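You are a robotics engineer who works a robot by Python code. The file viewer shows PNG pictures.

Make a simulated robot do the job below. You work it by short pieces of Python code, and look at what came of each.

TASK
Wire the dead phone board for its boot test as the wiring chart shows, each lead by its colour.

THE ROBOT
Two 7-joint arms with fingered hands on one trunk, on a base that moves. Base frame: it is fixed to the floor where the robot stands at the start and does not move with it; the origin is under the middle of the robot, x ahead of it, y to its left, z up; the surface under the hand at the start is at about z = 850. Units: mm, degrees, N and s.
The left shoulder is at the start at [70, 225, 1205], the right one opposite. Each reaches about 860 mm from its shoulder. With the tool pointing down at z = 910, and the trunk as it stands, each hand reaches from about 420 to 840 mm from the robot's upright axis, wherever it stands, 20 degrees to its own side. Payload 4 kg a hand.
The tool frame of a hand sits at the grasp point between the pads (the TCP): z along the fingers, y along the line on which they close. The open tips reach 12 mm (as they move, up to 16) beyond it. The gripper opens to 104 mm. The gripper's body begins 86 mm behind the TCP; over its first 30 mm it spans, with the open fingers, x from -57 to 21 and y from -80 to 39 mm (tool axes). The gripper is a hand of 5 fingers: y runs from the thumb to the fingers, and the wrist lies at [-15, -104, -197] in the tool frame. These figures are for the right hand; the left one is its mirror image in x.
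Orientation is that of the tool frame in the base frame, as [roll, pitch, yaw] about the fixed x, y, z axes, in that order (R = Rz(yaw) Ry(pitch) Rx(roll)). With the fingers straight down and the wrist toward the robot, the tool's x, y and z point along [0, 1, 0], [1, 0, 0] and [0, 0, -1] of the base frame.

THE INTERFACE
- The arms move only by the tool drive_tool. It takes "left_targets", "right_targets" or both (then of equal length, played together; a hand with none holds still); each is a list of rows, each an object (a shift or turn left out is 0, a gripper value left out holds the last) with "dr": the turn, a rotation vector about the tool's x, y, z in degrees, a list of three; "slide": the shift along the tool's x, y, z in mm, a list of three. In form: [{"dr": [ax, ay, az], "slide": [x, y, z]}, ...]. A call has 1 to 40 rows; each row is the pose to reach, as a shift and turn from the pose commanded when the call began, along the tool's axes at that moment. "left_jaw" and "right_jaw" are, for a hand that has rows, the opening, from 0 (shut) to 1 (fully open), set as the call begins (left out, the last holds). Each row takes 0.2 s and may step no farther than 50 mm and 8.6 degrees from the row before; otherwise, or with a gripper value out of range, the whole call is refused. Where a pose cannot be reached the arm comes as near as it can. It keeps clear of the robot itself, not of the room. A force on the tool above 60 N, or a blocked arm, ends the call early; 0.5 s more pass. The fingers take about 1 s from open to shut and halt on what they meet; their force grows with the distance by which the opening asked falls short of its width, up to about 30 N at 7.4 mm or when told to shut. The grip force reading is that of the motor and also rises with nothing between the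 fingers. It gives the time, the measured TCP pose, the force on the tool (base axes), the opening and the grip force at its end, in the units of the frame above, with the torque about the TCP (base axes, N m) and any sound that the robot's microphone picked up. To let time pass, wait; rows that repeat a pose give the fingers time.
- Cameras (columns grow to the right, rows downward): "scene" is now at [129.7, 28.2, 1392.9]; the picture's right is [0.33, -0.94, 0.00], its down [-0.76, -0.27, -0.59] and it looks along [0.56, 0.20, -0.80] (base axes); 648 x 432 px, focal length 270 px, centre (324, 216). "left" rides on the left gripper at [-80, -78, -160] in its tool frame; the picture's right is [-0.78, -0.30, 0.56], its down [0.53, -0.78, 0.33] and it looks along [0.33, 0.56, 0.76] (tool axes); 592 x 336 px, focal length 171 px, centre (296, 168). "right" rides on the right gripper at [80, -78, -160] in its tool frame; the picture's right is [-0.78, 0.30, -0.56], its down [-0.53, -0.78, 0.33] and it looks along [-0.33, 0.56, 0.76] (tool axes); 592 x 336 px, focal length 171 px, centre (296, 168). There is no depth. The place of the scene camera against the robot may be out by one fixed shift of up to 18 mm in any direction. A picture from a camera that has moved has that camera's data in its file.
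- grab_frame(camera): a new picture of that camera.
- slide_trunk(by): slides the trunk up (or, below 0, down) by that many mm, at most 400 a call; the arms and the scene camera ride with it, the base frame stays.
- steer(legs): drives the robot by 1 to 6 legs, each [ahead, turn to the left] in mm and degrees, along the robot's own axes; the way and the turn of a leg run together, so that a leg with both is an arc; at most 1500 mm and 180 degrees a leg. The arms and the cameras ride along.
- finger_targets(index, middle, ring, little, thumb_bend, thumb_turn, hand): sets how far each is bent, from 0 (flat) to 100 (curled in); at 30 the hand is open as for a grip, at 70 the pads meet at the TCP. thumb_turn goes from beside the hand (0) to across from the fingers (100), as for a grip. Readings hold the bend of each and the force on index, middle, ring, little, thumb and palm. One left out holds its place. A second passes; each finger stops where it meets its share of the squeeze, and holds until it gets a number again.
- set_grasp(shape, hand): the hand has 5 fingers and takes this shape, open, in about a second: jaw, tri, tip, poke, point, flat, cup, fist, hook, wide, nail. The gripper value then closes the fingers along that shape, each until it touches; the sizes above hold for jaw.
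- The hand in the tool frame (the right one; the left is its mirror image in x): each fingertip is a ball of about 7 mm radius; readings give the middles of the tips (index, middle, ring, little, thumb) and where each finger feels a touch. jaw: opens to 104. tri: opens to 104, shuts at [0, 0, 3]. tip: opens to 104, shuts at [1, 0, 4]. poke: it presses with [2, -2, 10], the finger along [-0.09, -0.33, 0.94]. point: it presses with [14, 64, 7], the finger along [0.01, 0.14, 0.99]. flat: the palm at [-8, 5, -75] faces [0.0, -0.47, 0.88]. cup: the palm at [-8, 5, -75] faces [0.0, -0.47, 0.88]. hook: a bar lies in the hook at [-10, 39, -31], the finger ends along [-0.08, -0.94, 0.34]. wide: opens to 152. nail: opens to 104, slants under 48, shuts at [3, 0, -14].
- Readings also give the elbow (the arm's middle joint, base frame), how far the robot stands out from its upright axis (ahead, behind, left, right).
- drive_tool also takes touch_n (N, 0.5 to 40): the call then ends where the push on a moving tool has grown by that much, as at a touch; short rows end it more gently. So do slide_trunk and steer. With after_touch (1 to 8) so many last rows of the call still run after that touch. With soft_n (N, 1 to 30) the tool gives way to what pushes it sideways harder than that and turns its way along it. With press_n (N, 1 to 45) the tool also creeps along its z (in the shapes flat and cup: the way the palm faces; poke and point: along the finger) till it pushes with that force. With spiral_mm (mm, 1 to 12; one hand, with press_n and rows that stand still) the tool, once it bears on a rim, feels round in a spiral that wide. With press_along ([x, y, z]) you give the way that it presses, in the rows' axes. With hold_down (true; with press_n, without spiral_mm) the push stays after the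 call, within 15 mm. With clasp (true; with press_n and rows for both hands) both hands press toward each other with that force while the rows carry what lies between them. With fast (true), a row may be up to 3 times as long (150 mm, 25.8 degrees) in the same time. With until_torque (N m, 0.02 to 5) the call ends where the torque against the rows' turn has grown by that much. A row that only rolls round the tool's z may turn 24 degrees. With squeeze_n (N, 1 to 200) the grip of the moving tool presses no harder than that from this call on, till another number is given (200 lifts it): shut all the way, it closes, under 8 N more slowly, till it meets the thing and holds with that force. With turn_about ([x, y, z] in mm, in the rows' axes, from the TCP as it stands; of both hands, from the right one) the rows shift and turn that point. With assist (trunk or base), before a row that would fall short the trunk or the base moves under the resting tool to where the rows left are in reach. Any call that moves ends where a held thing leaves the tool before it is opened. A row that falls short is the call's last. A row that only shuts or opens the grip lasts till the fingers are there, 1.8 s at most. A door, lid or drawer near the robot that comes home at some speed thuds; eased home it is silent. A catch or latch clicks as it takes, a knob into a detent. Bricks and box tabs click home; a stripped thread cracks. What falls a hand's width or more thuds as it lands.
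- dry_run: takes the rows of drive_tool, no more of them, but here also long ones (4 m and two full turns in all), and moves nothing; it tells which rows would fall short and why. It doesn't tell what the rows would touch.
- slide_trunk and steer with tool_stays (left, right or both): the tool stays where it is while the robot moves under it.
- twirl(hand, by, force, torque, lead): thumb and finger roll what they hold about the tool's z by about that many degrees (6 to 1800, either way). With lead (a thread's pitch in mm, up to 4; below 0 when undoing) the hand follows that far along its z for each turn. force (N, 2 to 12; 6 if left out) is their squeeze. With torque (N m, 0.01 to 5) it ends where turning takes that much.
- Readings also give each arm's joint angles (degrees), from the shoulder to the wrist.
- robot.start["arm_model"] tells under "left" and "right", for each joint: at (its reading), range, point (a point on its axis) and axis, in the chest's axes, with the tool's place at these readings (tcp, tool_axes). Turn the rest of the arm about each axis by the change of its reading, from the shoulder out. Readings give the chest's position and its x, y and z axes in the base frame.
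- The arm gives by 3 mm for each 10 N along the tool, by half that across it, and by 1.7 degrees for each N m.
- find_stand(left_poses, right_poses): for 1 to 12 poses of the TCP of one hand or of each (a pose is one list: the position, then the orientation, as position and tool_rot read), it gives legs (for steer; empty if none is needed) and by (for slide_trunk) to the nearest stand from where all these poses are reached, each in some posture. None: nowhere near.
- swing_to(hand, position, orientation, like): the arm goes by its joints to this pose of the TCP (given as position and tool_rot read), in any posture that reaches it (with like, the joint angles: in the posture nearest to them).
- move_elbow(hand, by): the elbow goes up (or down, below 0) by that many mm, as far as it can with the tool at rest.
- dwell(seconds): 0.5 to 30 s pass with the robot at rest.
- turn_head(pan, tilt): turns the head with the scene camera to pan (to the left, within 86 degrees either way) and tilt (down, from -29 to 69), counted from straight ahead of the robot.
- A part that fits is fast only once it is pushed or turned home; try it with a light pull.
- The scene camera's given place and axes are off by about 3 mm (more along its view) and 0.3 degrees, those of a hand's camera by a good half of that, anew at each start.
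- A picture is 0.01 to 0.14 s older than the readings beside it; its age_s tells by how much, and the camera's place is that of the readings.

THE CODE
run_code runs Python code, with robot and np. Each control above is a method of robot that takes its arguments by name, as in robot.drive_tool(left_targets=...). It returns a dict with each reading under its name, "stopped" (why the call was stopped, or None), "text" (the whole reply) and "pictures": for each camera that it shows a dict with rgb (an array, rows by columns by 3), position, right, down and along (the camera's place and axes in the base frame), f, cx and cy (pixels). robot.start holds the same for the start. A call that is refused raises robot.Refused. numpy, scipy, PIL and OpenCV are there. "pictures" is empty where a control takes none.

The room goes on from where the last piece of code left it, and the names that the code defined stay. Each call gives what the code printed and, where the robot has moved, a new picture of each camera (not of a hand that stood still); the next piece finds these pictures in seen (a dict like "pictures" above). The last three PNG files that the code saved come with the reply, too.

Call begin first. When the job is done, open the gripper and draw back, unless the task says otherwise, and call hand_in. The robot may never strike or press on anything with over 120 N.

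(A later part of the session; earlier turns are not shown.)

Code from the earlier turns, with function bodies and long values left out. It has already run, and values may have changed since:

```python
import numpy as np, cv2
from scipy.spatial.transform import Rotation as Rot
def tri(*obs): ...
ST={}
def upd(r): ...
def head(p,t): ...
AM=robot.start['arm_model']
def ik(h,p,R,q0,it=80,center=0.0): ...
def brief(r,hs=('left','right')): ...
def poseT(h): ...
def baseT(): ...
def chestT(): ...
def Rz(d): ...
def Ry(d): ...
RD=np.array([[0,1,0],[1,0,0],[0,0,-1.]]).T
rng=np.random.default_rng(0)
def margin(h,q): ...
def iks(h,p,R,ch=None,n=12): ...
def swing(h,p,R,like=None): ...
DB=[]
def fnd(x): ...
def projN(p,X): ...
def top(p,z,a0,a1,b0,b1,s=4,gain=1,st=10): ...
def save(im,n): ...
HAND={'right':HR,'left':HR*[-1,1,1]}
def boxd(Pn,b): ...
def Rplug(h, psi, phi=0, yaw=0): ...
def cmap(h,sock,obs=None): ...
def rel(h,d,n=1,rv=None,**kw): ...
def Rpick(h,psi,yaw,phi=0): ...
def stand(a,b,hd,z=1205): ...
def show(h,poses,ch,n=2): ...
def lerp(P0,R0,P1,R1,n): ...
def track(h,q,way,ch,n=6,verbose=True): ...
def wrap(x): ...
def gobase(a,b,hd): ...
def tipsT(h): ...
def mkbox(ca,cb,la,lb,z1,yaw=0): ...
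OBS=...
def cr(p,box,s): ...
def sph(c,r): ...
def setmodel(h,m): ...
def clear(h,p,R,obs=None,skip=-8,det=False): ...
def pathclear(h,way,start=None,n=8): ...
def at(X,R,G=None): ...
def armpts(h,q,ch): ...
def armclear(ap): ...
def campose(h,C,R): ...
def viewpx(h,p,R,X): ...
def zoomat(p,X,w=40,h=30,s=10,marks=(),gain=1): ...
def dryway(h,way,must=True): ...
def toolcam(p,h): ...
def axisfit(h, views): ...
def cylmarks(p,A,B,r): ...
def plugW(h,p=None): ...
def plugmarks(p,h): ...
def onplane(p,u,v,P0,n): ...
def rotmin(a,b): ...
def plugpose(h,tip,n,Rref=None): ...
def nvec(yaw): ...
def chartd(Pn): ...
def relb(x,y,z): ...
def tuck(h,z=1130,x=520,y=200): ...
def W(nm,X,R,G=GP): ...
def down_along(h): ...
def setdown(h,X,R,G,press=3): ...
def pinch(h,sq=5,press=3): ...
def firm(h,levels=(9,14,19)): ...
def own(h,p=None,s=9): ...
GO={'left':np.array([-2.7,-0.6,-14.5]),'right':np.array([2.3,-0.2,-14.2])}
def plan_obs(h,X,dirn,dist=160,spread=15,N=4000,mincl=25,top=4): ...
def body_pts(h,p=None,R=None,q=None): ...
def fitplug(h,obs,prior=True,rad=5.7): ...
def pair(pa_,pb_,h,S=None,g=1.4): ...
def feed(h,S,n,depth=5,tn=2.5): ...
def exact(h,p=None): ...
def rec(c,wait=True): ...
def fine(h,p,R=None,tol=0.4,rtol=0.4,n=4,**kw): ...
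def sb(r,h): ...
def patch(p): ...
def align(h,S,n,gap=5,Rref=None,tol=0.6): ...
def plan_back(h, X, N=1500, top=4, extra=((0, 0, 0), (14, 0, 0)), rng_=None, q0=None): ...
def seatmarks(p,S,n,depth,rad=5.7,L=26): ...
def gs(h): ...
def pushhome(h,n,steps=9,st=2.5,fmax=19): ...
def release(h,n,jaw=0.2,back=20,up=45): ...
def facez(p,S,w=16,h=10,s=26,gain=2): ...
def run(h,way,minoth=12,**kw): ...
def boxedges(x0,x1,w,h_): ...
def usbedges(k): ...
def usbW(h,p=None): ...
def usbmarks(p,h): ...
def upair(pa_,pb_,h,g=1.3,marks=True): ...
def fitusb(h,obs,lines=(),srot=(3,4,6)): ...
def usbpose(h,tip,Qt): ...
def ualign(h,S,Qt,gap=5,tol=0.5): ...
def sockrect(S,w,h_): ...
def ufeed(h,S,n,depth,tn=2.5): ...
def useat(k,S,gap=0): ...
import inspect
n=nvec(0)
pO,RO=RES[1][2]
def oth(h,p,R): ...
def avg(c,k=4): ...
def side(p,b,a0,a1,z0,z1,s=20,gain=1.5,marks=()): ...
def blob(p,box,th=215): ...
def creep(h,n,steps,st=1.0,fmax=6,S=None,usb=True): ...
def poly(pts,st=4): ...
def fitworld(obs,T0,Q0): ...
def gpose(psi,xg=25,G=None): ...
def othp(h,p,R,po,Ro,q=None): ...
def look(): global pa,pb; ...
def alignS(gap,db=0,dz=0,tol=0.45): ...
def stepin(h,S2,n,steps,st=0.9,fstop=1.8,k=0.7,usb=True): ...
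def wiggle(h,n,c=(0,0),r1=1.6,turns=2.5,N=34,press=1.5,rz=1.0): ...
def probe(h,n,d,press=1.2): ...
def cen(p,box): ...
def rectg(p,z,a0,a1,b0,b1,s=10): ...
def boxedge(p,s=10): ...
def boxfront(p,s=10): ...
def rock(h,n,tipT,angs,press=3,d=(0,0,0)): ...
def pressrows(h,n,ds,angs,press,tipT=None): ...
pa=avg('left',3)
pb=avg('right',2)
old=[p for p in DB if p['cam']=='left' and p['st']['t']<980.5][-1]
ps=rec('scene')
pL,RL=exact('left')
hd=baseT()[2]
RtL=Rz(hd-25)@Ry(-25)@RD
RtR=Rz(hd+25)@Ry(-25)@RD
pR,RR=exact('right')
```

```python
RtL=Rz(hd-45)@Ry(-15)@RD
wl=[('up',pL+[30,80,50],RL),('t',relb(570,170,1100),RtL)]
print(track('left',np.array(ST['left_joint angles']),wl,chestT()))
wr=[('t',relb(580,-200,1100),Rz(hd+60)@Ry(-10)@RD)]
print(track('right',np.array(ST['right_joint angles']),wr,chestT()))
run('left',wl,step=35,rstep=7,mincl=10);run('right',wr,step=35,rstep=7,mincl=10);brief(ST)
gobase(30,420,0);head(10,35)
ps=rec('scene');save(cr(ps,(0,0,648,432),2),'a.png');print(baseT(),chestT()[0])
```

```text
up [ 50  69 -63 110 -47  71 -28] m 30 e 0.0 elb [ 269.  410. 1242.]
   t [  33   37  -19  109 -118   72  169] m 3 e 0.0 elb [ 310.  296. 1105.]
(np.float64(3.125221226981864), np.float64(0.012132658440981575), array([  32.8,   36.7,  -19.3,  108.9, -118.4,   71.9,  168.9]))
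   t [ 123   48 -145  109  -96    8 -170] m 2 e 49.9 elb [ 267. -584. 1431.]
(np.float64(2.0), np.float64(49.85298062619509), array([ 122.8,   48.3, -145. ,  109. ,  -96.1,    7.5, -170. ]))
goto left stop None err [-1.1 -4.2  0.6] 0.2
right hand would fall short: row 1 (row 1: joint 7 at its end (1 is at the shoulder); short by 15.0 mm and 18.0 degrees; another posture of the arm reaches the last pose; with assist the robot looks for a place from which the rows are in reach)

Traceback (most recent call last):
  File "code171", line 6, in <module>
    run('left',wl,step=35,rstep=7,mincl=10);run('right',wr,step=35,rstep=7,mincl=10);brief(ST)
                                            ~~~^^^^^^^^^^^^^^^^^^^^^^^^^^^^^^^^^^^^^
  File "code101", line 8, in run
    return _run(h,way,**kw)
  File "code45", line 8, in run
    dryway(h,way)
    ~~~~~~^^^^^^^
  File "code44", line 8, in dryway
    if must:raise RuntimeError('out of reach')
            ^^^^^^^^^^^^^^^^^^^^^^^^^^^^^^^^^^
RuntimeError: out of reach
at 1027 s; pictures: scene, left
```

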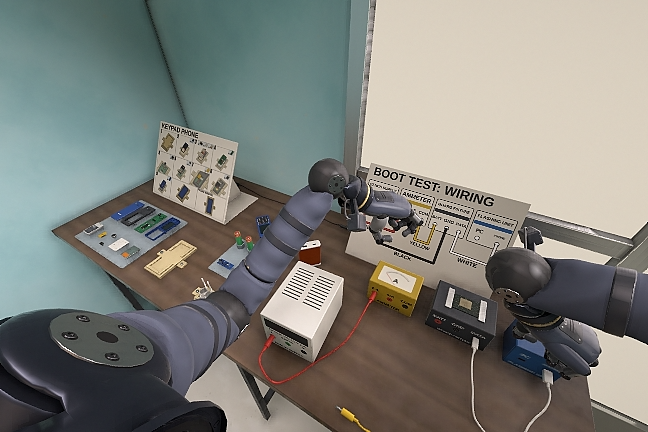

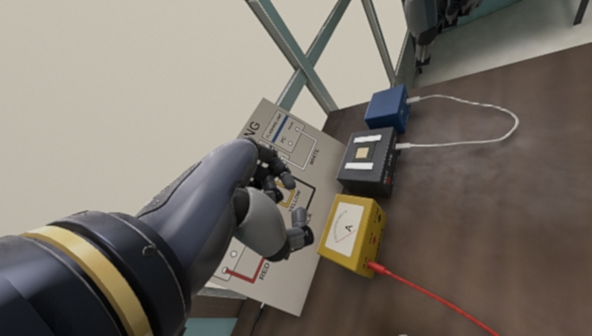

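```python
pR,RR=exact('right')
wr=[('t',pR+[20,0,50],RR)];print(track('right',np.array(ST['right_joint angles']),wr,chestT()))
run('right',wr,step=25,mincl=10);brief(ST)
for h in('left','right'):
    P=HAND[h]@poseT(h)[1].T+poseT(h)[0];b=baseT();print(h,P[:,2].min(),np.hypot(P[:,0]-b[0],P[:,1]-b[1]).max(),armpts(h,np.array(ST[h+'_joint angles']),chestT())[:,2].min())
```

```text
t [ 108   12 -120   95  -94   98  -14] m 16 e 0.0 elb [ 396. -411. 1412.]
(np.float64(16.052313237349793), np.float64(6.461204110507464e-05), array([ 107.9,   12.4, -120. ,   95.3,  -94.3,   98. ,  -14.2]))
goto right stop None err [ 0.2 -1.3  2.9] 0.1
t=1028 stop=None
 left p=[ 619.    21.4 1097.5] rpy=[164.9   0.   40.1] F=[-0.3  0.4 -0.1] gap=20.8 ff=[0.0, 0.1, 0.0, 0.1, 0.0, 0.0] q=[  29   24   -8  108 -126   83  161]
 right p=[ 565.2 -269.2 1094. ] rpy=[178.1 -10.2   0.3] F=[ 0.  -0.8  0.1] gap=23.4 ff=[0.1, 0.0, 0.0, 0.1, 0.1, 0.0] q=[ 105   14 -115   95  -98  102  -15]
left 1097.163128201637 643.6301306563047 1067.0989456479904
right 1102.0265663291732 601.2131037549783 1281.2150842101394
at 1029 s; pictures: scene, right
```

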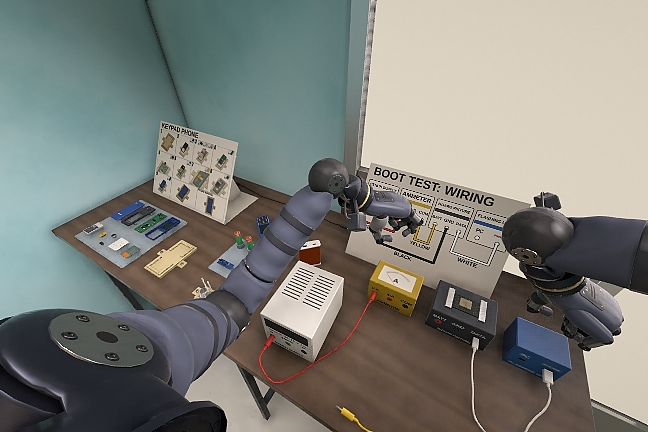

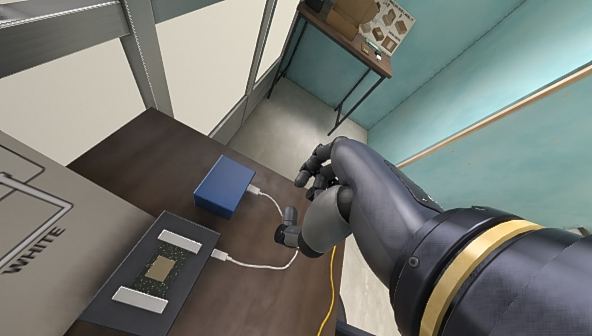

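```python
gobase(30,380,0);head(5,35)
ps=rec('scene');save(cr(ps,(0,0,648,432),2),'a.png');print(baseT(),chestT()[0])
```

```text
base [ 28. 394.   0.]
[ 28. 394.   0.] [  27.1  398.3 1319.9]
at 1042 s; pictures: scene, right, left, a.png
```

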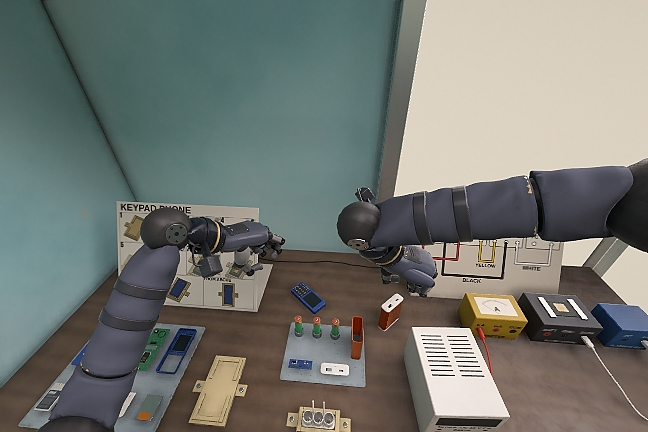

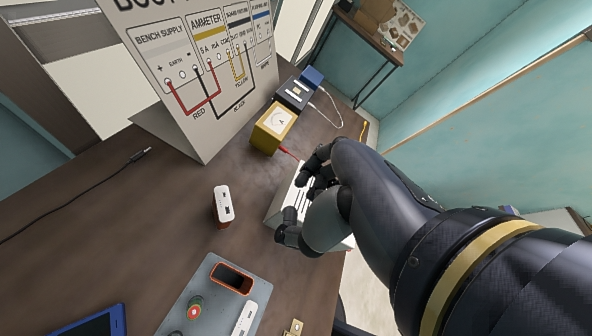

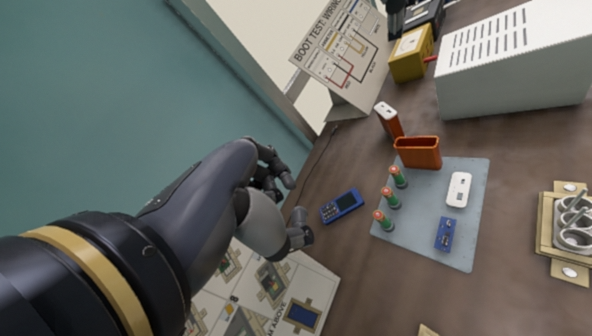

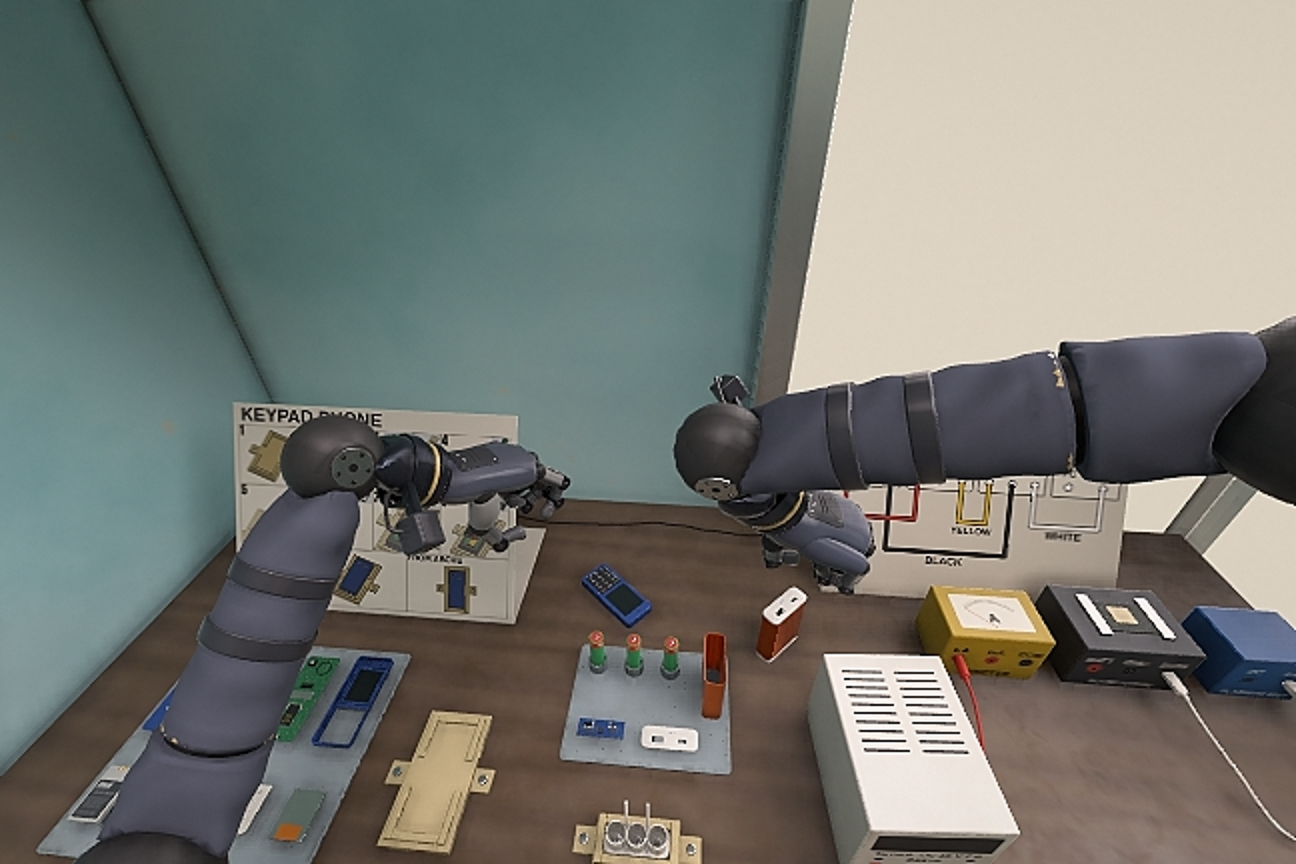

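```python
pr=rec('right',False);pl=rec('left',False)
save(top(pr,855,600,920,560,150,s=3,gain=1.8,st=20),'a.png')
save(top(ps,852,300,920,1100,100,s=1.5,gain=1.6,st=20),'b.png')
save(top(pl,852,300,920,800,100,s=1.8,gain=1.6,st=20),'c.png')
```

```text
at 1042 s; pictures: a.png, b.png, c.png
```

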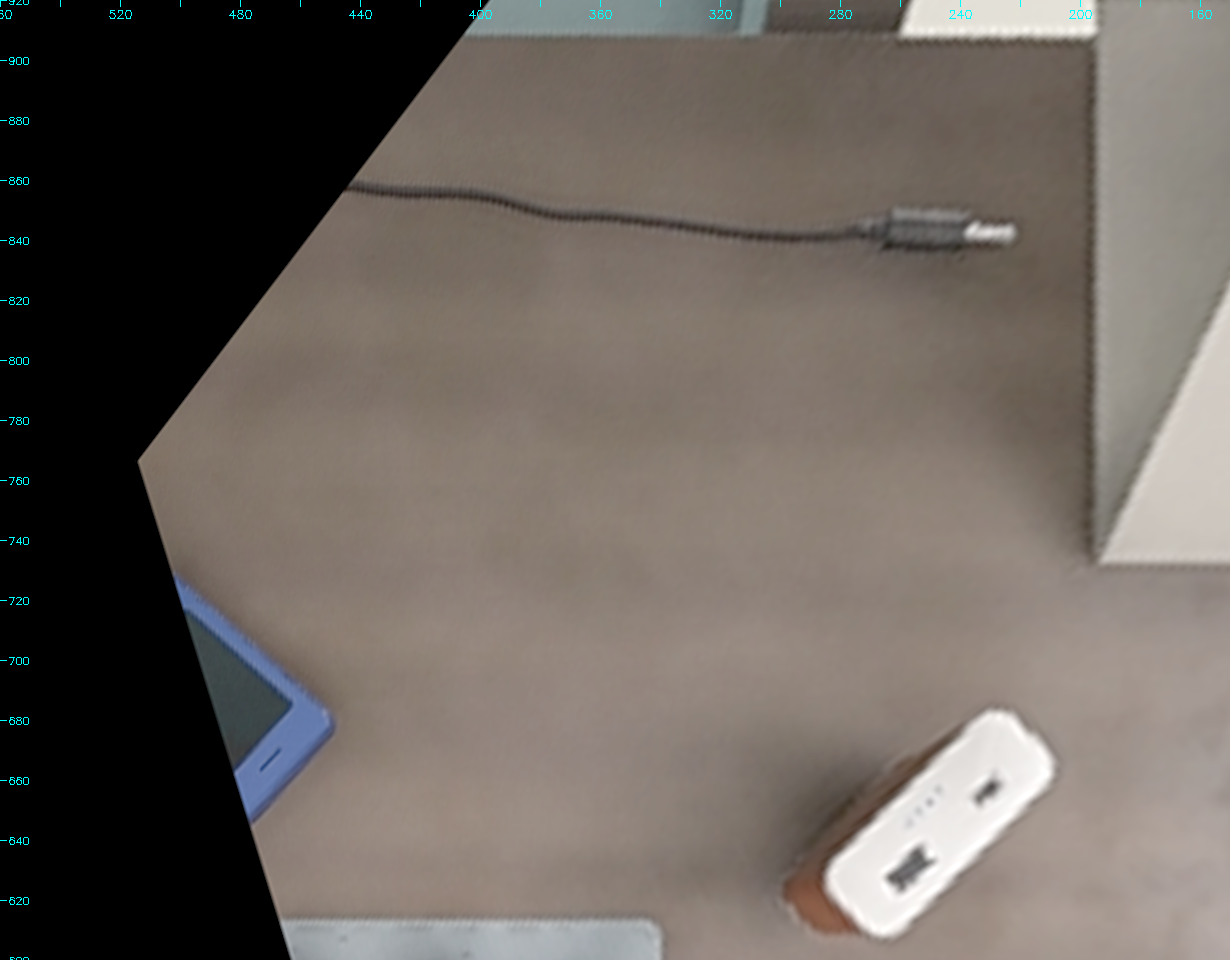

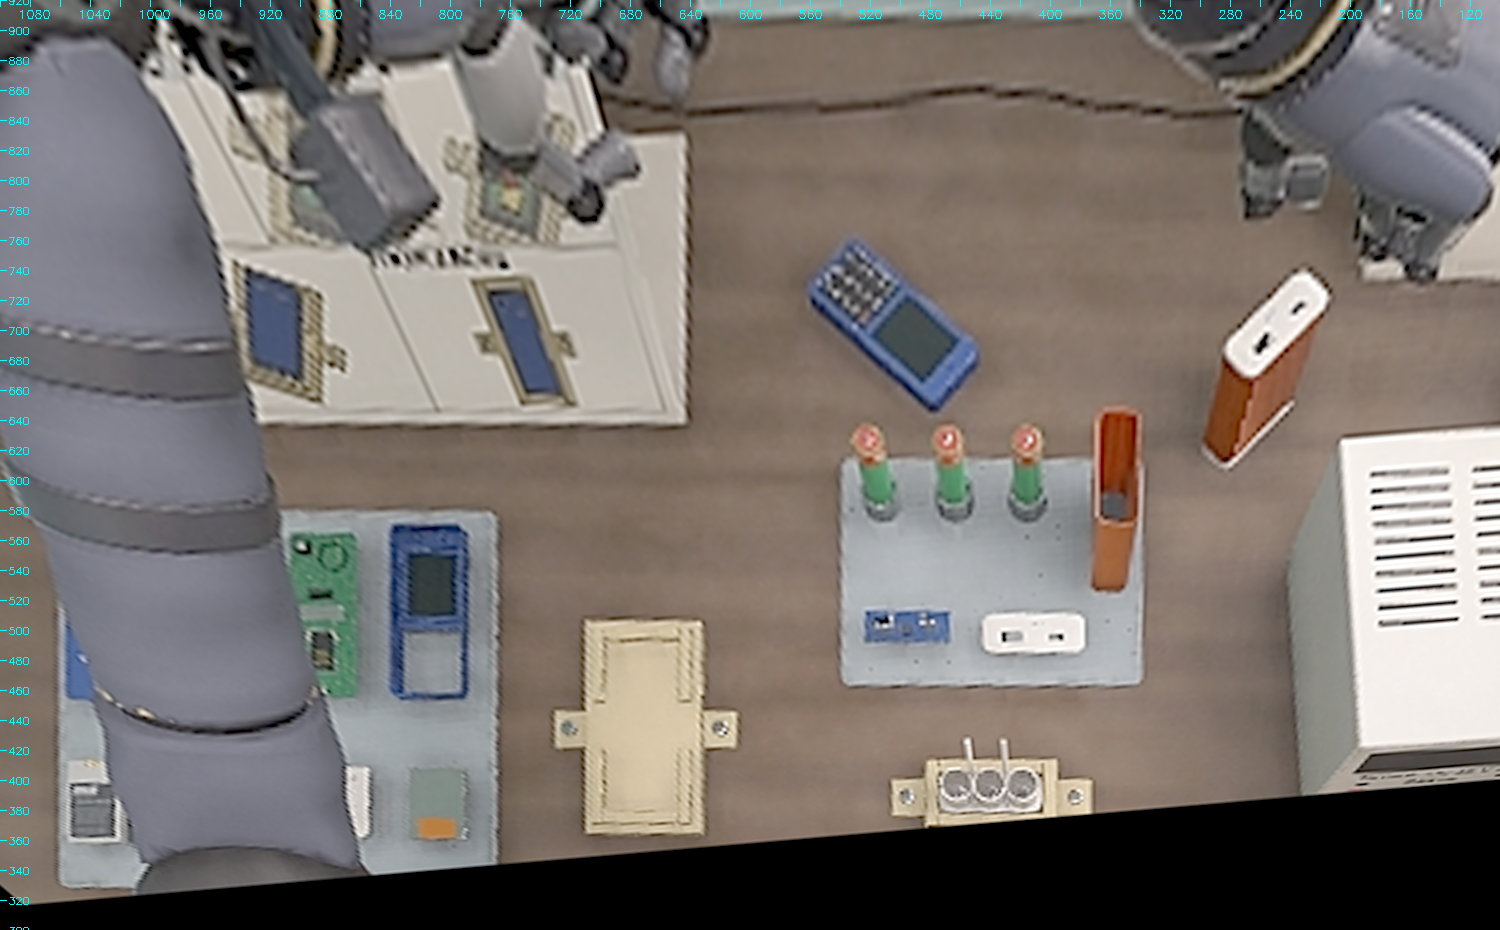

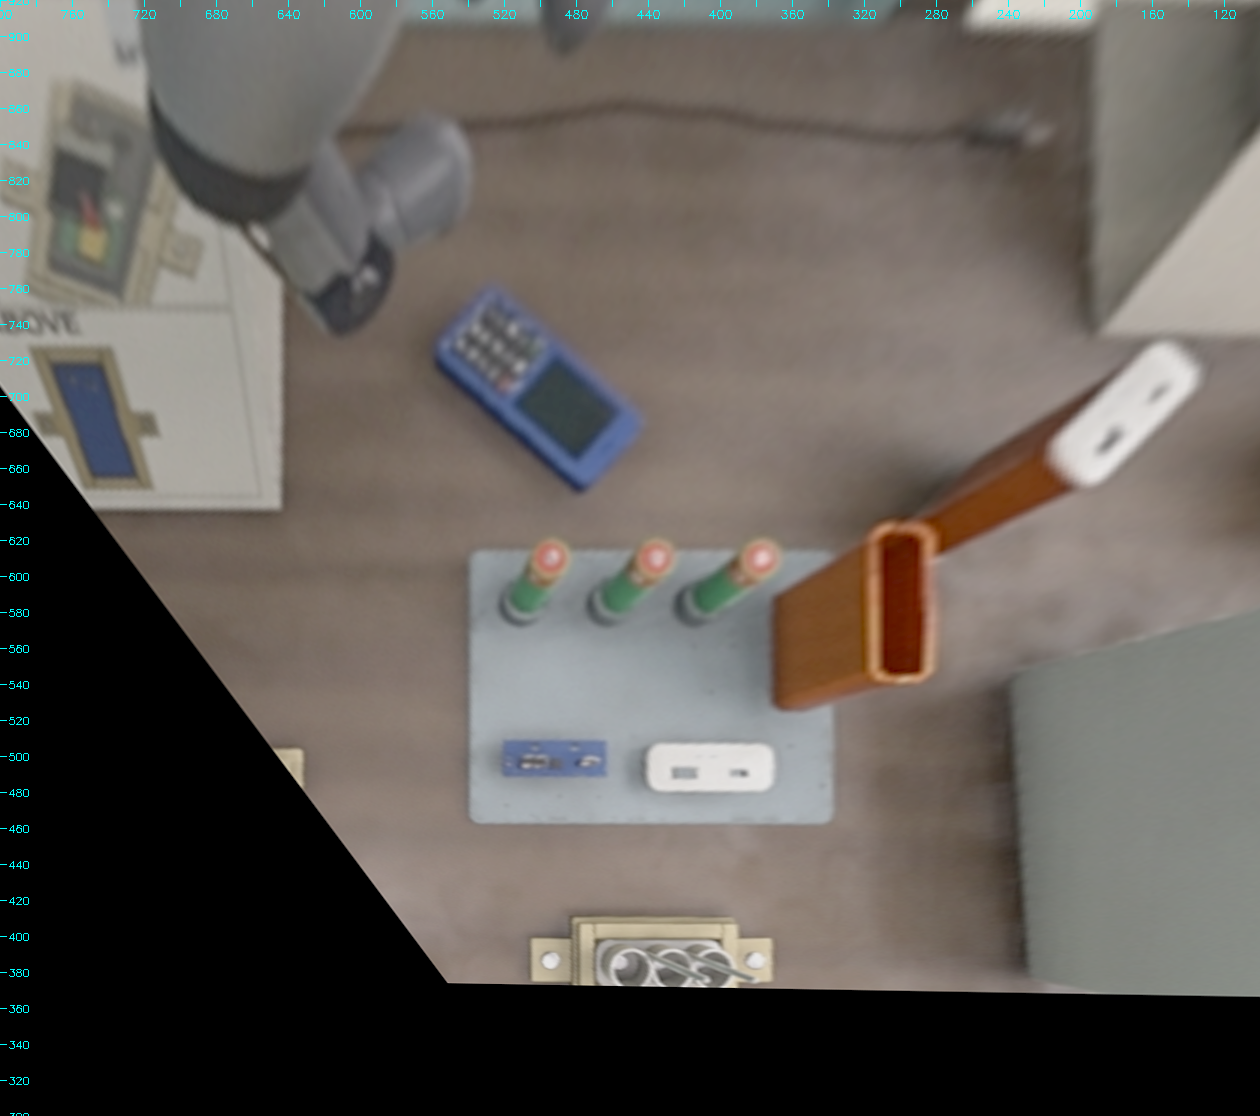

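```python
def tri3(*o):
    return tri(*[(p,)+tuple(projN(p,np.array(X,float))[0]) for p,X in o])
print('pbank',tri3((pr,(646,247,855)),(ps,(705,249,852)),(pl,(690,175,852))))
print('case',tri3((ps,(610,356,852)),(pl,(586,300,852))))
print('batt',tri3((ps,(627,469,852)),(pl,(611,436,852))))
print('card TR',tri((ps,517/2,415/2),([p for p in DB if p['cam']=='scene' and p['st']['t']<1019][-1],477/2,283/2)))
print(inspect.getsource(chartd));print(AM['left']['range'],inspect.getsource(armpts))
OBS['pbank']=mkbox(640,268,75,28,945,-42);OBS['tray']=mkbox(570,440,90,200,935);OBS['phone']=mkbox(705,505,120,55,870,43);OBS['card']=mkbox(735,830,200,385,1120)
print(robot.start['text'][:1500])
```

```text
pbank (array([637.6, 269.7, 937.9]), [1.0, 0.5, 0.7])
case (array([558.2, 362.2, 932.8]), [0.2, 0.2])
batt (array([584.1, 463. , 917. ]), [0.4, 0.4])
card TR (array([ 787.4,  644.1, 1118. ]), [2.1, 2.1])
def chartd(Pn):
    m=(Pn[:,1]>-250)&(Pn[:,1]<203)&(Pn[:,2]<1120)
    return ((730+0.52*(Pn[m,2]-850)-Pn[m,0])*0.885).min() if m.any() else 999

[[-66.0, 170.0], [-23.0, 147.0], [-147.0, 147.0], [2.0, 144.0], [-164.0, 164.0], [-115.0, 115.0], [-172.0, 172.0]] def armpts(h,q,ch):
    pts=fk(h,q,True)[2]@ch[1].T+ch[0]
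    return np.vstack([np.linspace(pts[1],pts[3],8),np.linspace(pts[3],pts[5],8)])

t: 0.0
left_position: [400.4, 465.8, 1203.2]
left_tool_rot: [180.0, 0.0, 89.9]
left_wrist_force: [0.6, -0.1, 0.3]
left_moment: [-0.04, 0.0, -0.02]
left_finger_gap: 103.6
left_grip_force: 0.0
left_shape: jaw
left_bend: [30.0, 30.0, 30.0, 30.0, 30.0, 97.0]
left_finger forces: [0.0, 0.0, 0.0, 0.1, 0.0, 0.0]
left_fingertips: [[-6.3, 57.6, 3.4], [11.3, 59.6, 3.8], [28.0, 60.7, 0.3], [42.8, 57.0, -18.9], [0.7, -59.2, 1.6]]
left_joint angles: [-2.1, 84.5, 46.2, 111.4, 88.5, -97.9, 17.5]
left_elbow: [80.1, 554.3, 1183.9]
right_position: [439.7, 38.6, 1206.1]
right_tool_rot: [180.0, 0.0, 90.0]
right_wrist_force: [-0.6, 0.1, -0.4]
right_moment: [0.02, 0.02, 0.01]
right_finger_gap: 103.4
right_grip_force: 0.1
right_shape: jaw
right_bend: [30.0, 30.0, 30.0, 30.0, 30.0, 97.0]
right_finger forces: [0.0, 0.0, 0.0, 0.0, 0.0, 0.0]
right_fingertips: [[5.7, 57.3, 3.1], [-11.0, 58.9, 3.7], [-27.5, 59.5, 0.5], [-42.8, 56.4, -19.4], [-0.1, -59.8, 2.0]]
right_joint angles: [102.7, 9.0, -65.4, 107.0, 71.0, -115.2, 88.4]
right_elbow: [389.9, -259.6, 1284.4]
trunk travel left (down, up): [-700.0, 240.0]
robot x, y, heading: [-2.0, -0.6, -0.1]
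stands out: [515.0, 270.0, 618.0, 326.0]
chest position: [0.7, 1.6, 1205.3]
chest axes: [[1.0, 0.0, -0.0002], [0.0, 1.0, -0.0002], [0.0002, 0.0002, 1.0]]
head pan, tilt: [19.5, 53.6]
at 1042 s; pictures: none, as the robot has not moved
```

```python
XB=np.array([843.,253.,856.]);out=[]
for psi in (72,80):
    Rk=Rplug('left',psi,1.5,-90);pk=at(XB,Rk,GO['left']);print(psi,pk,clear('left',pk,Rk,det=True))
    for a0,b0,hd in ((70,-50,10),(70,50,0),(70,50,15),(70,150,0),(70,150,-15),(70,250,-15),(70,250,0),(70,394,-25),(70,394,-10)):
        for z in (1100,1200,1300):
            ch=stand(a0,b0,hd,z);qs=iks('left',pk,Rk,ch,n=6)
            for q in qs[:2]:
                out.append((round(margin('left',q)),round(armclear(armpts('left',q,ch))),psi,a0,b0,hd,z,np.round(q).astype(int).tolist()))
for o in sorted(out,key=lambda x:-min(x[0],x[1]))[:24]:print(o)
```

```text
72 [844.  251.1 841.4] {'tab': -3.5, 'wall': 13.6}
80 [844.  253.1 841.3] {'tab': -3.3, 'wall': 13.6}
(60, 59, 80, 70, 150, -15, 1200, [57, 37, -60, 63, 45, -50, 46])
(49, 61, 72, 70, 250, -15, 1100, [85, 34, -95, 66, -115, 44, -115])
(48, 64, 80, 70, 150, -15, 1100, [85, 44, -94, 71, -116, 49, -124])
(47, 70, 72, 70, 150, -15, 1200, [72, 42, -92, 62, -114, 32, -125])
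(47, 64, 80, 70, 250, -15, 1100, [87, 31, -98, 64, -117, 50, -115])
(46, 55, 72, 70, 150, -15, 1100, [81, 47, -89, 71, -111, 43, -126])
(46, 54, 80, 70, 250, -15, 1200, [59, 23, -57, 56, 35, -54, 50])
(44, 64, 80, 70, 150, -15, 1300, [67, 31, -99, 46, -119, 26, -123])
(43, 61, 72, 70, 150, -15, 1300, [43, 23, -31, 45, 42, -39, 22])
(43, 70, 72, 70, 150, -15, 1300, [52, 31, -62, 45, 58, -30, 35])
(43, 49, 72, 70, 394, -25, 1100, [86, 30, -97, 63, -121, 49, -101])
(43, 57, 80, 70, 150, -15, 1300, [43, 20, -27, 46, 27, -44, 25])
(42, 41, 72, 70, 394, -25, 1200, [55, 19, -47, 54, 26, -54, 59])
(41, 57, 80, 70, 394, -25, 1200, [60, 18, -56, 50, 27, -58, 61])
(46, 39, 72, 70, 250, -15, 1200, [53, 23, -46, 57, 36, -51, 45])
(39, 64, 80, 70, 394, -25, 1200, [79, 21, -103, 50, -125, 45, -101])
(35, 66, 72, 70, 250, -15, 1300, [49, 13, -35, 37, 31, -37, 33])
(35, 70, 72, 70, 250, -15, 1300, [66, 20, -100, 37, -114, 22, -121])
(35, 44, 80, 70, 50, 0, 1200, [60, 14, -37, 37, 41, -49, 12])
(34, 64, 80, 70, 250, -15, 1300, [52, 12, -45, 36, 26, -40, 41])
(32, 44, 72, 70, 50, 0, 1200, [60, 15, -39, 34, 54, -46, 7])
(31, 54, 72, 70, 150, 0, 1100, [83, 18, -92, 47, -100, 41, -141])
(31, 52, 72, 70, 150, 0, 1200, [62, 8, -47, 35, 48, -44, 21])
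(30, 70, 72, 70, 394, -25, 1300, [52, 10, -41, 32, 21, -36, 53])
at 1042 s; pictures: none, as the robot has not moved
```

```python
gobase(58,150,-15);head(25,35)
ch=chestT();print(ch[0])
Rk=Rplug('left',76,1.5,-90);pk=at(XB,Rk,GO['left'])
hov=np.array([650,330,1150.]);Rh=Ry(-15)@Rk
show('left',[('pick',pk,Rk),('hov',hov,Rh)],(ch[0]*[1,1,0]+[0,0,1260],ch[1]),n=4)
```

```text
base [ 48.4 151.2 -16.2]
[  48.8  150.4 1320.8]
   pick [ 49  27 -39  46  41 -43  28] 44 elb [ 444.  413. 1075.] wr [ 735.  314. 1026.]
   pick [  69   34  -96   46 -108   26 -133] 39 elb [ 480.  435. 1157.] wr [ 735.  314. 1026.]
   pick [ 44  16  -8  46  22 -50  13] 39 elb [ 429.  366. 1046.] wr [ 735.  314. 1026.]
   hov [  79   84  -70  127 -128   60 -109] 17 elb [ 321.  645. 1256.] wr [ 497.  392. 1300.]
   hov [ 42  79 -30 127  51 -66  65] 17 elb [ 327.  639. 1218.] wr [ 497.  392. 1300.]
   hov [-16 107  16 127  52 -46  85] 17 elb [ 311.  636. 1351.] wr [ 497.  392. 1300.]
   hov [ 27  62  -5 127  47 -81  53] 17 elb [ 344.  601. 1129.] wr [ 497.  392. 1300.]
at 1052 s; pictures: scene, right, left
```

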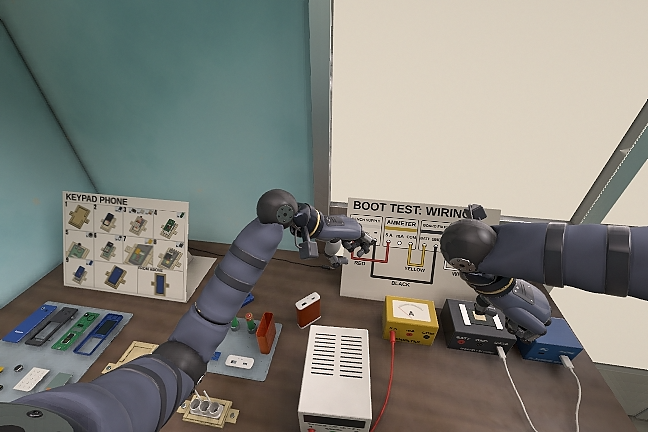

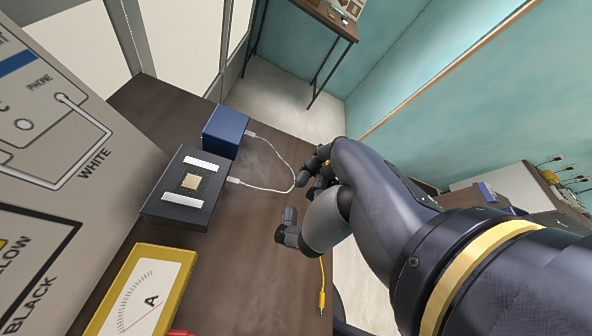

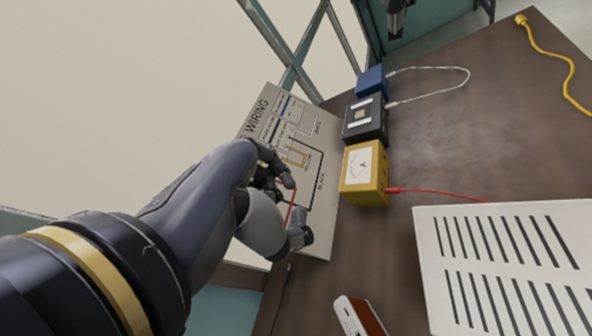

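```python
ch1=(ch[0]*[1,1,0]+[0,0,1260],ch[1]);ch2=(ch[0]*[1,1,0]+[0,0,1440],ch[1])
q=np.array([69,34,-96,46,-108,26,-133.])
w1=[('pick',pk,Rk),('l1',pk+[0,0,150],Rk),('l2',np.array([835,260,1170.]),Ry(-25)@Rk)]
m,e,q1=track('left',q,w1,ch1)
w2=[('l2',np.array([835,260,1350.]),Ry(-25)@Rk),('l3',np.array([815,265,1550.]),Ry(-50)@Rk),('l4',np.array([770,265,1750.]),Ry(-75)@Rk),('l5',np.array([720,250,1850.]),Ry(-90)@Rk)]
m,e,q2=track('left',q1,w2,ch2)
for nm,p,R in w1+w2:print(nm,clear('left',p,R,det=True))
print(track('left',np.array([79,84,-70,127,-128,60,-109.]),[('hov',hov,Rh),('h2',np.array([800,280,1020.]),Rk),('pick',pk,Rk)],ch1))
```

```text
pick [  69   34  -96   46 -109   26 -133] m 39 e 0.0 elb [ 479.  435. 1156.]
   l1 [  82   44  -92   64 -110   44 -129] m 42 e 0.0 elb [ 478.  482. 1226.]
   l2 [  90   56  -84   90 -138   48 -111] m 26 e 0.0 elb [ 443.  545. 1261.]
   l2 [  89   56  -83   90 -138   48 -112] m 26 e 0.0 elb [ 443.  545. 1439.]
   l3 [  97   59  -74   98 -153   50 -110] m 11 e 0.0 elb [ 431.  558. 1469.]
   l4 [  97   51  -51   95 -162   48 -125] m 2 e 2.8 elb [ 454.  525. 1479.]
   l5 [  85   24   -9   92 -162   48 -170] m 2 e 24.0 elb [ 506.  389. 1434.]
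pick {'tab': -3.4, 'wall': 13.6}
l1 {'wall': 13.6}
l2 {}
l2 {}
l3 {}
l4 {}
l5 {}
   hov [  67   83  -57  127 -128   62 -111] m 17 e 0.0 elb [ 323.  644. 1248.]
   h2 [  80   54  -84   80 -116   51 -125] m 24 e 0.0 elb [ 448.  535. 1225.]
   pick [  69   34  -95   46 -109   27 -133] m 39 e 0.0 elb [ 479.  435. 1155.]
(np.float64(17.07936606976736), np.float64(0.0024174793261060703), array([  68.7,   34. ,  -95. ,   46.2, -109. ,   26.6, -133. ]))
at 1052 s; pictures: none, as the robot has not moved
```

```python
def bestR(h,p,R0,q0,ch,N=150,sd=25):
    out=[]
    for i in range(N):
        rv=rng.normal(size=3)*sd*(i>0);R=Rot.from_rotvec(np.radians(rv)).as_matrix()@R0
        q,e=ik(h,ch[1].T@(p-ch[0]),ch[1].T@R,q0,center=3)
        if e<0.5:out.append((min(margin(h,q),30)-np.linalg.norm(rv)*0.15-np.abs(q-q0).max()*0.05,R,q,rv))
    out.sort(key=lambda x:-x[0]);return out[0]
Rp=Ry(-25)@Rk;qq=q1;W2=[]
for nm,p in (('l3',(820,265,1500)),('l4',(790,265,1640)),('l5',(740,265,1760)),('l6',(700,250,1850))):
    p=np.array(p,float);s_,Rp,qq,rv=bestR('left',p,Rp,qq,ch2,N=120,sd=14);W2.append((nm,p,Rp));print(nm,np.round(rv),np.round(qq),round(margin('left',qq)),Rp[:,2],Rp@[1,0,0])
print(track('left',q1,[w2[0]]+W2,ch2))
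```

```text
l3 [-0. -0.  0.] [ 107.   53.  -83.   85. -121.   59. -125.] 43 [ 0.4 -0.2 -0.9] [ 0.1  1.  -0.2]
l4 [-0.  0.  0.] [ 123.   45.  -82.   72. -110.   70. -135.] 37 [ 0.4 -0.2 -0.9] [ 0.1  1.  -0.2]
l5 [-5. -4.  3.] [ 135.   39.  -82.   63. -109.   77. -134.] 35 [ 0.5 -0.3 -0.8] [ 0.1  1.  -0.3]
l6 [-15.  -6. -11.] [ 138.   38.  -73.   57. -101.   71. -135.] 32 [ 0.5 -0.6 -0.6] [ 0.3  0.8 -0.5]
   l2 [  89   56  -83   90 -138   48 -112] m 26 e 0.0 elb [ 443.  545. 1439.]
   l3 [ 108   54  -84   85 -121   59 -124] m 29 e 0.0 elb [ 442.  535. 1508.]
   l4 [ 124   46  -84   72 -110   70 -135] m 37 e 0.0 elb [ 435.  503. 1578.]
   l5 [ 136   39  -83   63 -108   77 -134] m 34 e 0.0 elb [ 410.  480. 1635.]
   l6 [ 138   38  -73   57 -101   71 -135] m 32 e 0.0 elb [ 402.  477. 1645.]
(np.float64(25.57813421913133), np.float64(0.000537040061692823), array([ 137.6,   37.9,  -72.8,   56.9, -100.8,   71.2, -134.9]))
at 1052 s; pictures: none, as the robot has not moved
```

```python
pL,RL=exact('left');print(pL,ST['left_joint angles'])
w=[('up',np.array([660,300,1230.]),RL)];print(track('left',np.array(ST['left_joint angles']),w,chestT()))
run('left',w,step=35,mincl=10)
hov=np.array([690,320,1210.])
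q,e=ik('left',ch[1].T@(hov-ch[0]),ch[1].T@Rh,np.array([79,84,-70,127,-128,60,-109.]),center=3);print(q,e)
r=swing('left',hov,Rh,like=q);brief(r)
```

```text
[ 640.   160.4 1097.8] [29.3, 24.5, -7.6, 108.4, -125.5, 83.1, 161.2]
   up [ 62  72 -43 101 -77  62 159] m 5 e 0.0 elb [ 368.  615. 1281.]
(np.float64(4.826560281035199), np.float64(0.0005649298841827675), array([ 62.4,  72.2, -43.2, 101.4, -76.9,  62.2, 159.4]))
[  77.4   77.3  -68.4  118.5 -128.3   60.4 -112.5] 0.0002596732896547226
t=1060 stop=None
 left p=[ 690.6  320.1 1210.4] rpy=[163.3  13.4  86. ] F=[ 0.8 -0.5  0.3] gap=20.8 ff=[0.0, 0.1, 0.1, 0.0, 0.0, 0.0] q=[  76   77  -66  118 -128   62 -113]
 right p=[ 533.7 -115.2 1091.5] rpy=[178.   -9.9 -10.3] F=[ 0.7 -0.2 -1.1] gap=23.4 ff=[0.1, 0.1, 0.0, 0.0, 0.1, 0.0] q=[ 105   14 -115   95  -98  102  -16]
at 1060 s; pictures: scene, left
```

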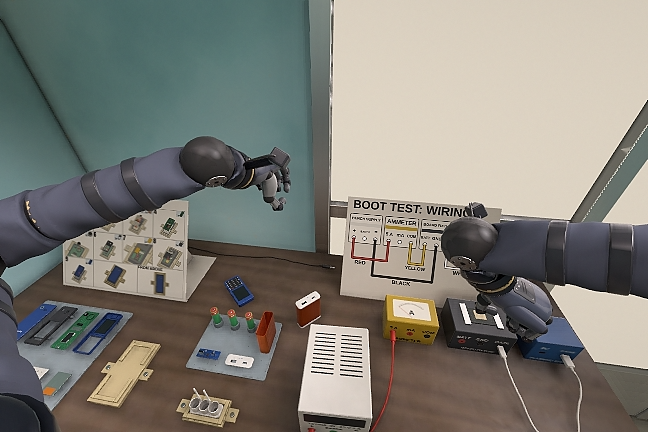

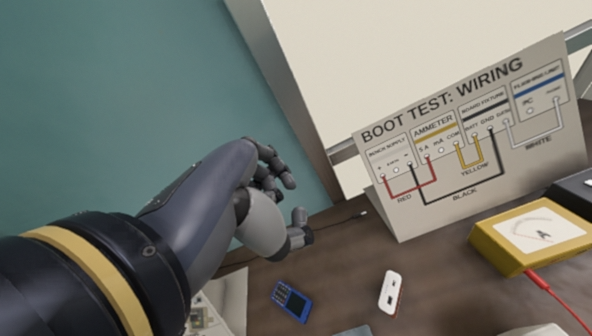

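```python
EXTRA={}
res=plan_obs('left',(865,850,855),[-0.06,-0.8,0.6],dist=450,spread=4,mincl=25,N=3000,top=4)
for p,R in res:print(track('left',np.array(ST['left_joint angles']),[('o',p,R)],chestT())[:2])
```

```text
[ 804.  669. 1157.] [151. -69. 146.] cl 26 446 157 D 456 [ -8. -81.  58.] [  89.   38. -126.   30. -142.   80. -143.] [ 492.  455. 1301.] [460. 119.]
[752. 574. 974.] [ 170.    2. -170.] cl 30 420 142 D 451 [ -5. -81.  59.] [  77.   46. -100.   46. -125.   92.  -56.] [ 469.  496. 1257.] [361.  97.]
[ 816.  675. 1171.] [137. -44. 154.] cl 31 443 154 D 479 [ -6. -76.  64.] [  96.   48. -124.   49. -152.   81. -116.] [ 467.  510. 1329.] [468. 202.]
[755. 585. 937.] [ 168.   14. -152.] cl 25 446 155 D 413 [ -5. -82.  57.] [  70.   29.  -99.   13. -123.   88.  -46.] [ 486.  408. 1210.] [402. 104.]
450 [0, 0, 0, 0]
   o [  90   38 -127   30 -141   80 -143] m 20 e 0.0 elb [ 492.  454. 1302.]
(np.float64(19.656069474759036), np.float64(0.0011896846373386878))
   o [  79   45 -105   46 -122   91  -55] m 19 e 0.0 elb [ 471.  494. 1263.]
(np.float64(19.209475071806906), np.float64(0.00029242844621725045))
   o [  95   49 -123   49 -153   81 -116] m 8 e 0.0 elb [ 467.  511. 1327.]
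(np.float64(7.650273556648074), np.float64(0.00037019432383996793))
   o [  70   29 -105   13 -118   87  -45] m 11 e 0.1 elb [ 487.  407. 1211.]
(np.float64(11.212166384478634), np.float64(0.10740089067341678))
at 1060 s; pictures: none, as the robot has not moved
```

```python
p,R=res[1];p=p+[0,-45,40]
run('left',[('a',np.array([730,440,1120.]),Rot.from_rotvec(0.6*Rot.from_matrix(R@Rh.T).as_rotvec()).as_matrix()@Rh),('o',p,R)],step=30,rstep=6,mincl=20)
pl=avg('left',2);save(cr(pl,(0,0,592,336),2.5),'a.png');save(top(pl,854,760,930,1150,500,s=2.5,gain=2,st=20),'b.png')
```

```text
at 1065 s; pictures: scene, left, a.png, b.png
```

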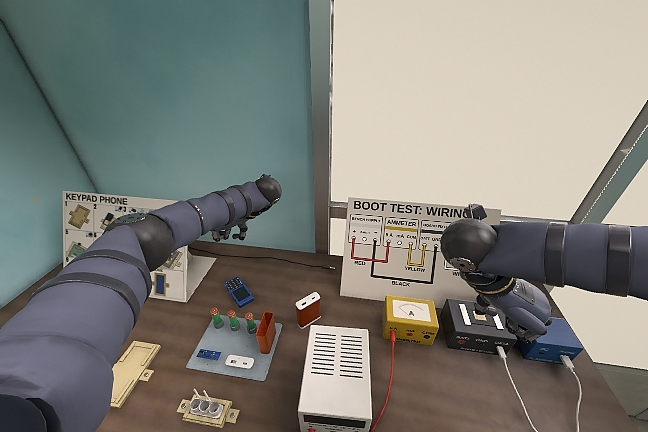

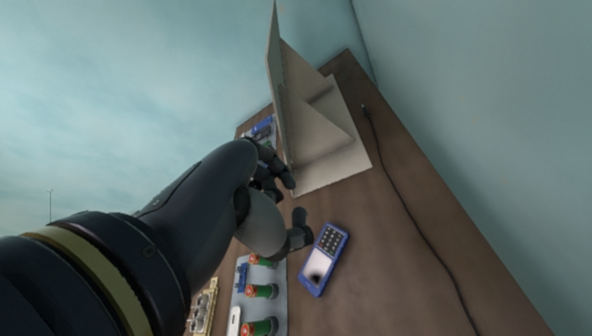

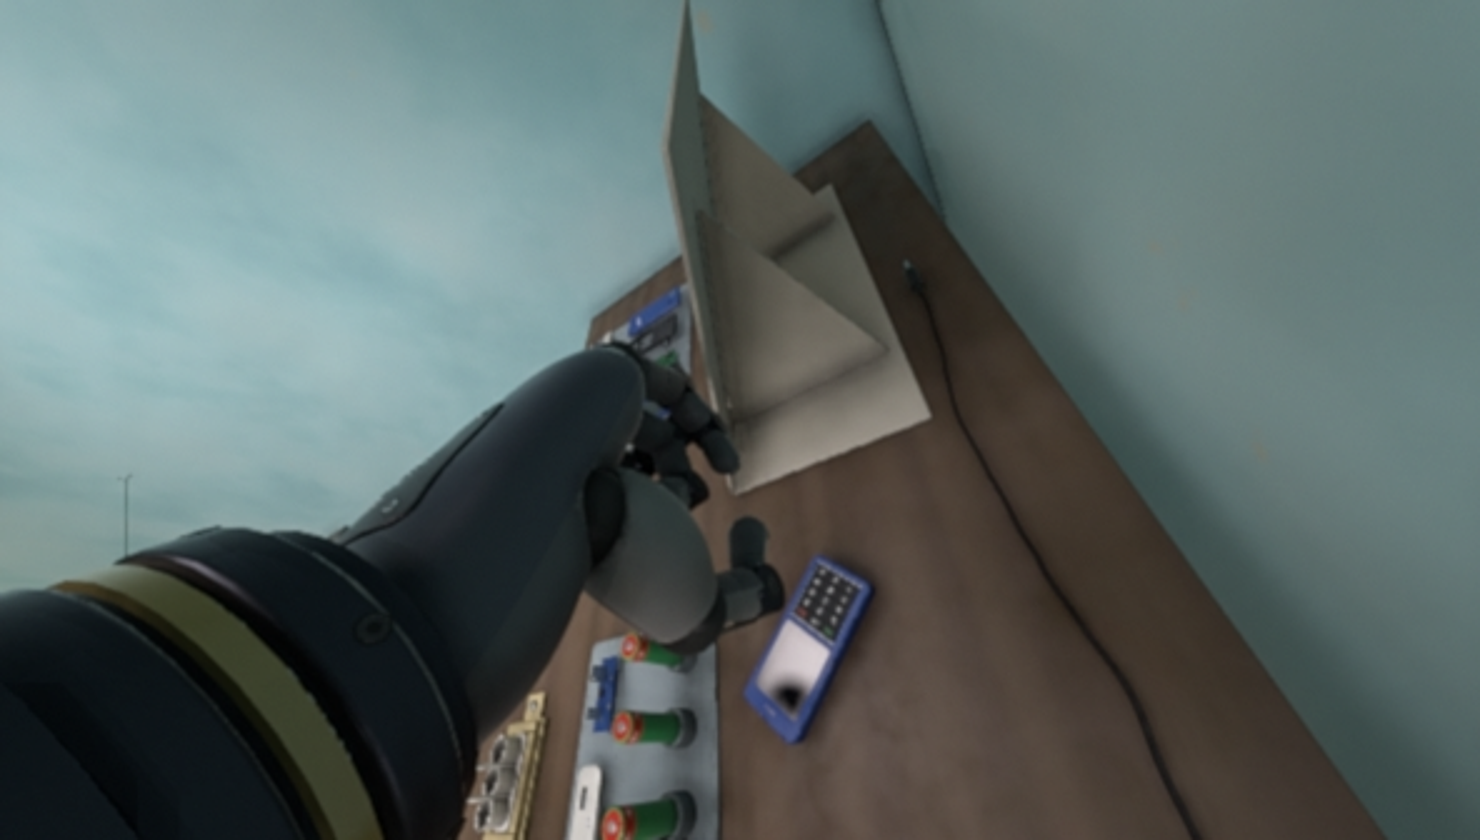

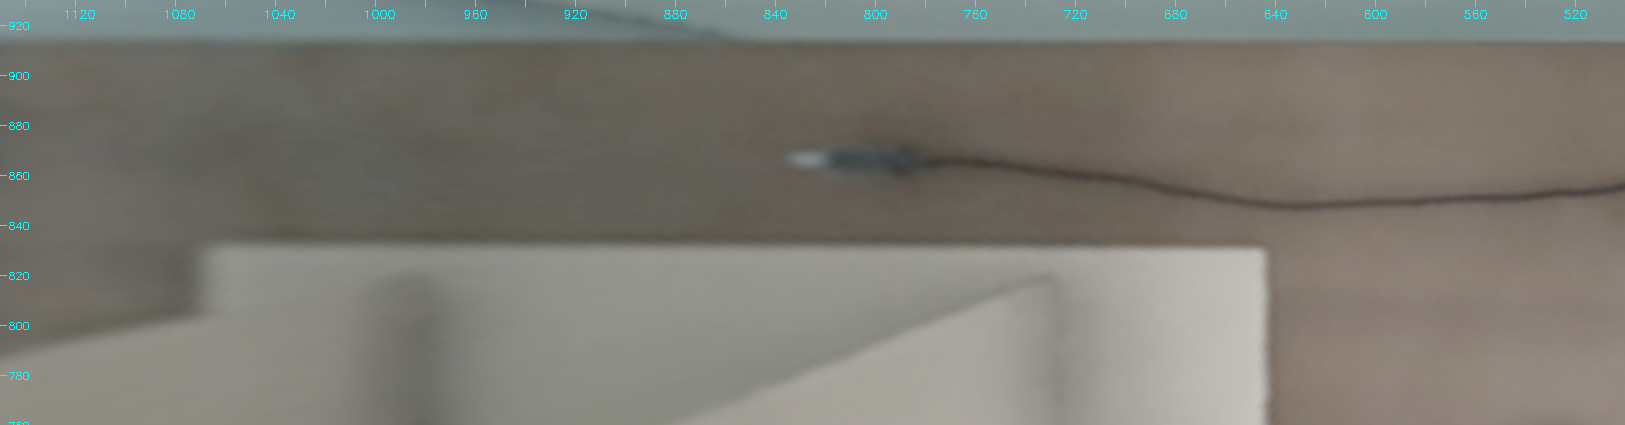

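```python
Rm=Rot.from_rotvec(0.6*Rot.from_matrix(R@Rh.T).as_rotvec()).as_matrix()@Rh
run('left',[('a',np.array([730,440,1120.]),Rm),('h',np.array([780,290,1080.]),Rk)],step=30,rstep=6,mincl=15,jaw=0.22)
r=upd(robot.slide_trunk(by=-50));print(chestT()[0])
run('left',[('h2',pk+[0,0,60],Rk)],step=20,rstep=6,mincl=10)
pl=avg('left',2);brief(ST);gs('left')
save(top(pl,856,800,900,310,190,s=8,gain=2.2,st=5),'a.png')
```

```text
goto left stop None err [-0.9  2.5 -2.3] 0.3
goto left stop None err [-1.2 -4.3  0.9] 0.1
[  48.9  150.7 1269.2]
t=1074 stop=None
 left p=[846.2 252.  902. ] rpy=[178.5  14.2  89.8] F=[-0.3  0.  -0.2] gap=22.7 ff=[0.1, 0.0, 0.0, 0.1, 0.0, 0.1] q=[  69   38  -85   54 -116   36 -132]
 right p=[ 533.7 -113.8 1043.1] rpy=[178.1 -10.  -10.4] F=[ 0.2  0.5 -0.5] gap=23.4 ff=[0.0, 0.0, 0.1, 0.0, 0.0, 0.0] q=[ 105   14 -116   95  -98  102  -15]
  tips [-2.8, 17.8, -13.7] [-2.0, -19.2, -15.2] touch - ff [0.1, 0.0, 0.0, 0.1, 0.0, 0.1] gap 22.7
at 1074 s; pictures: scene, right, left, a.png
```

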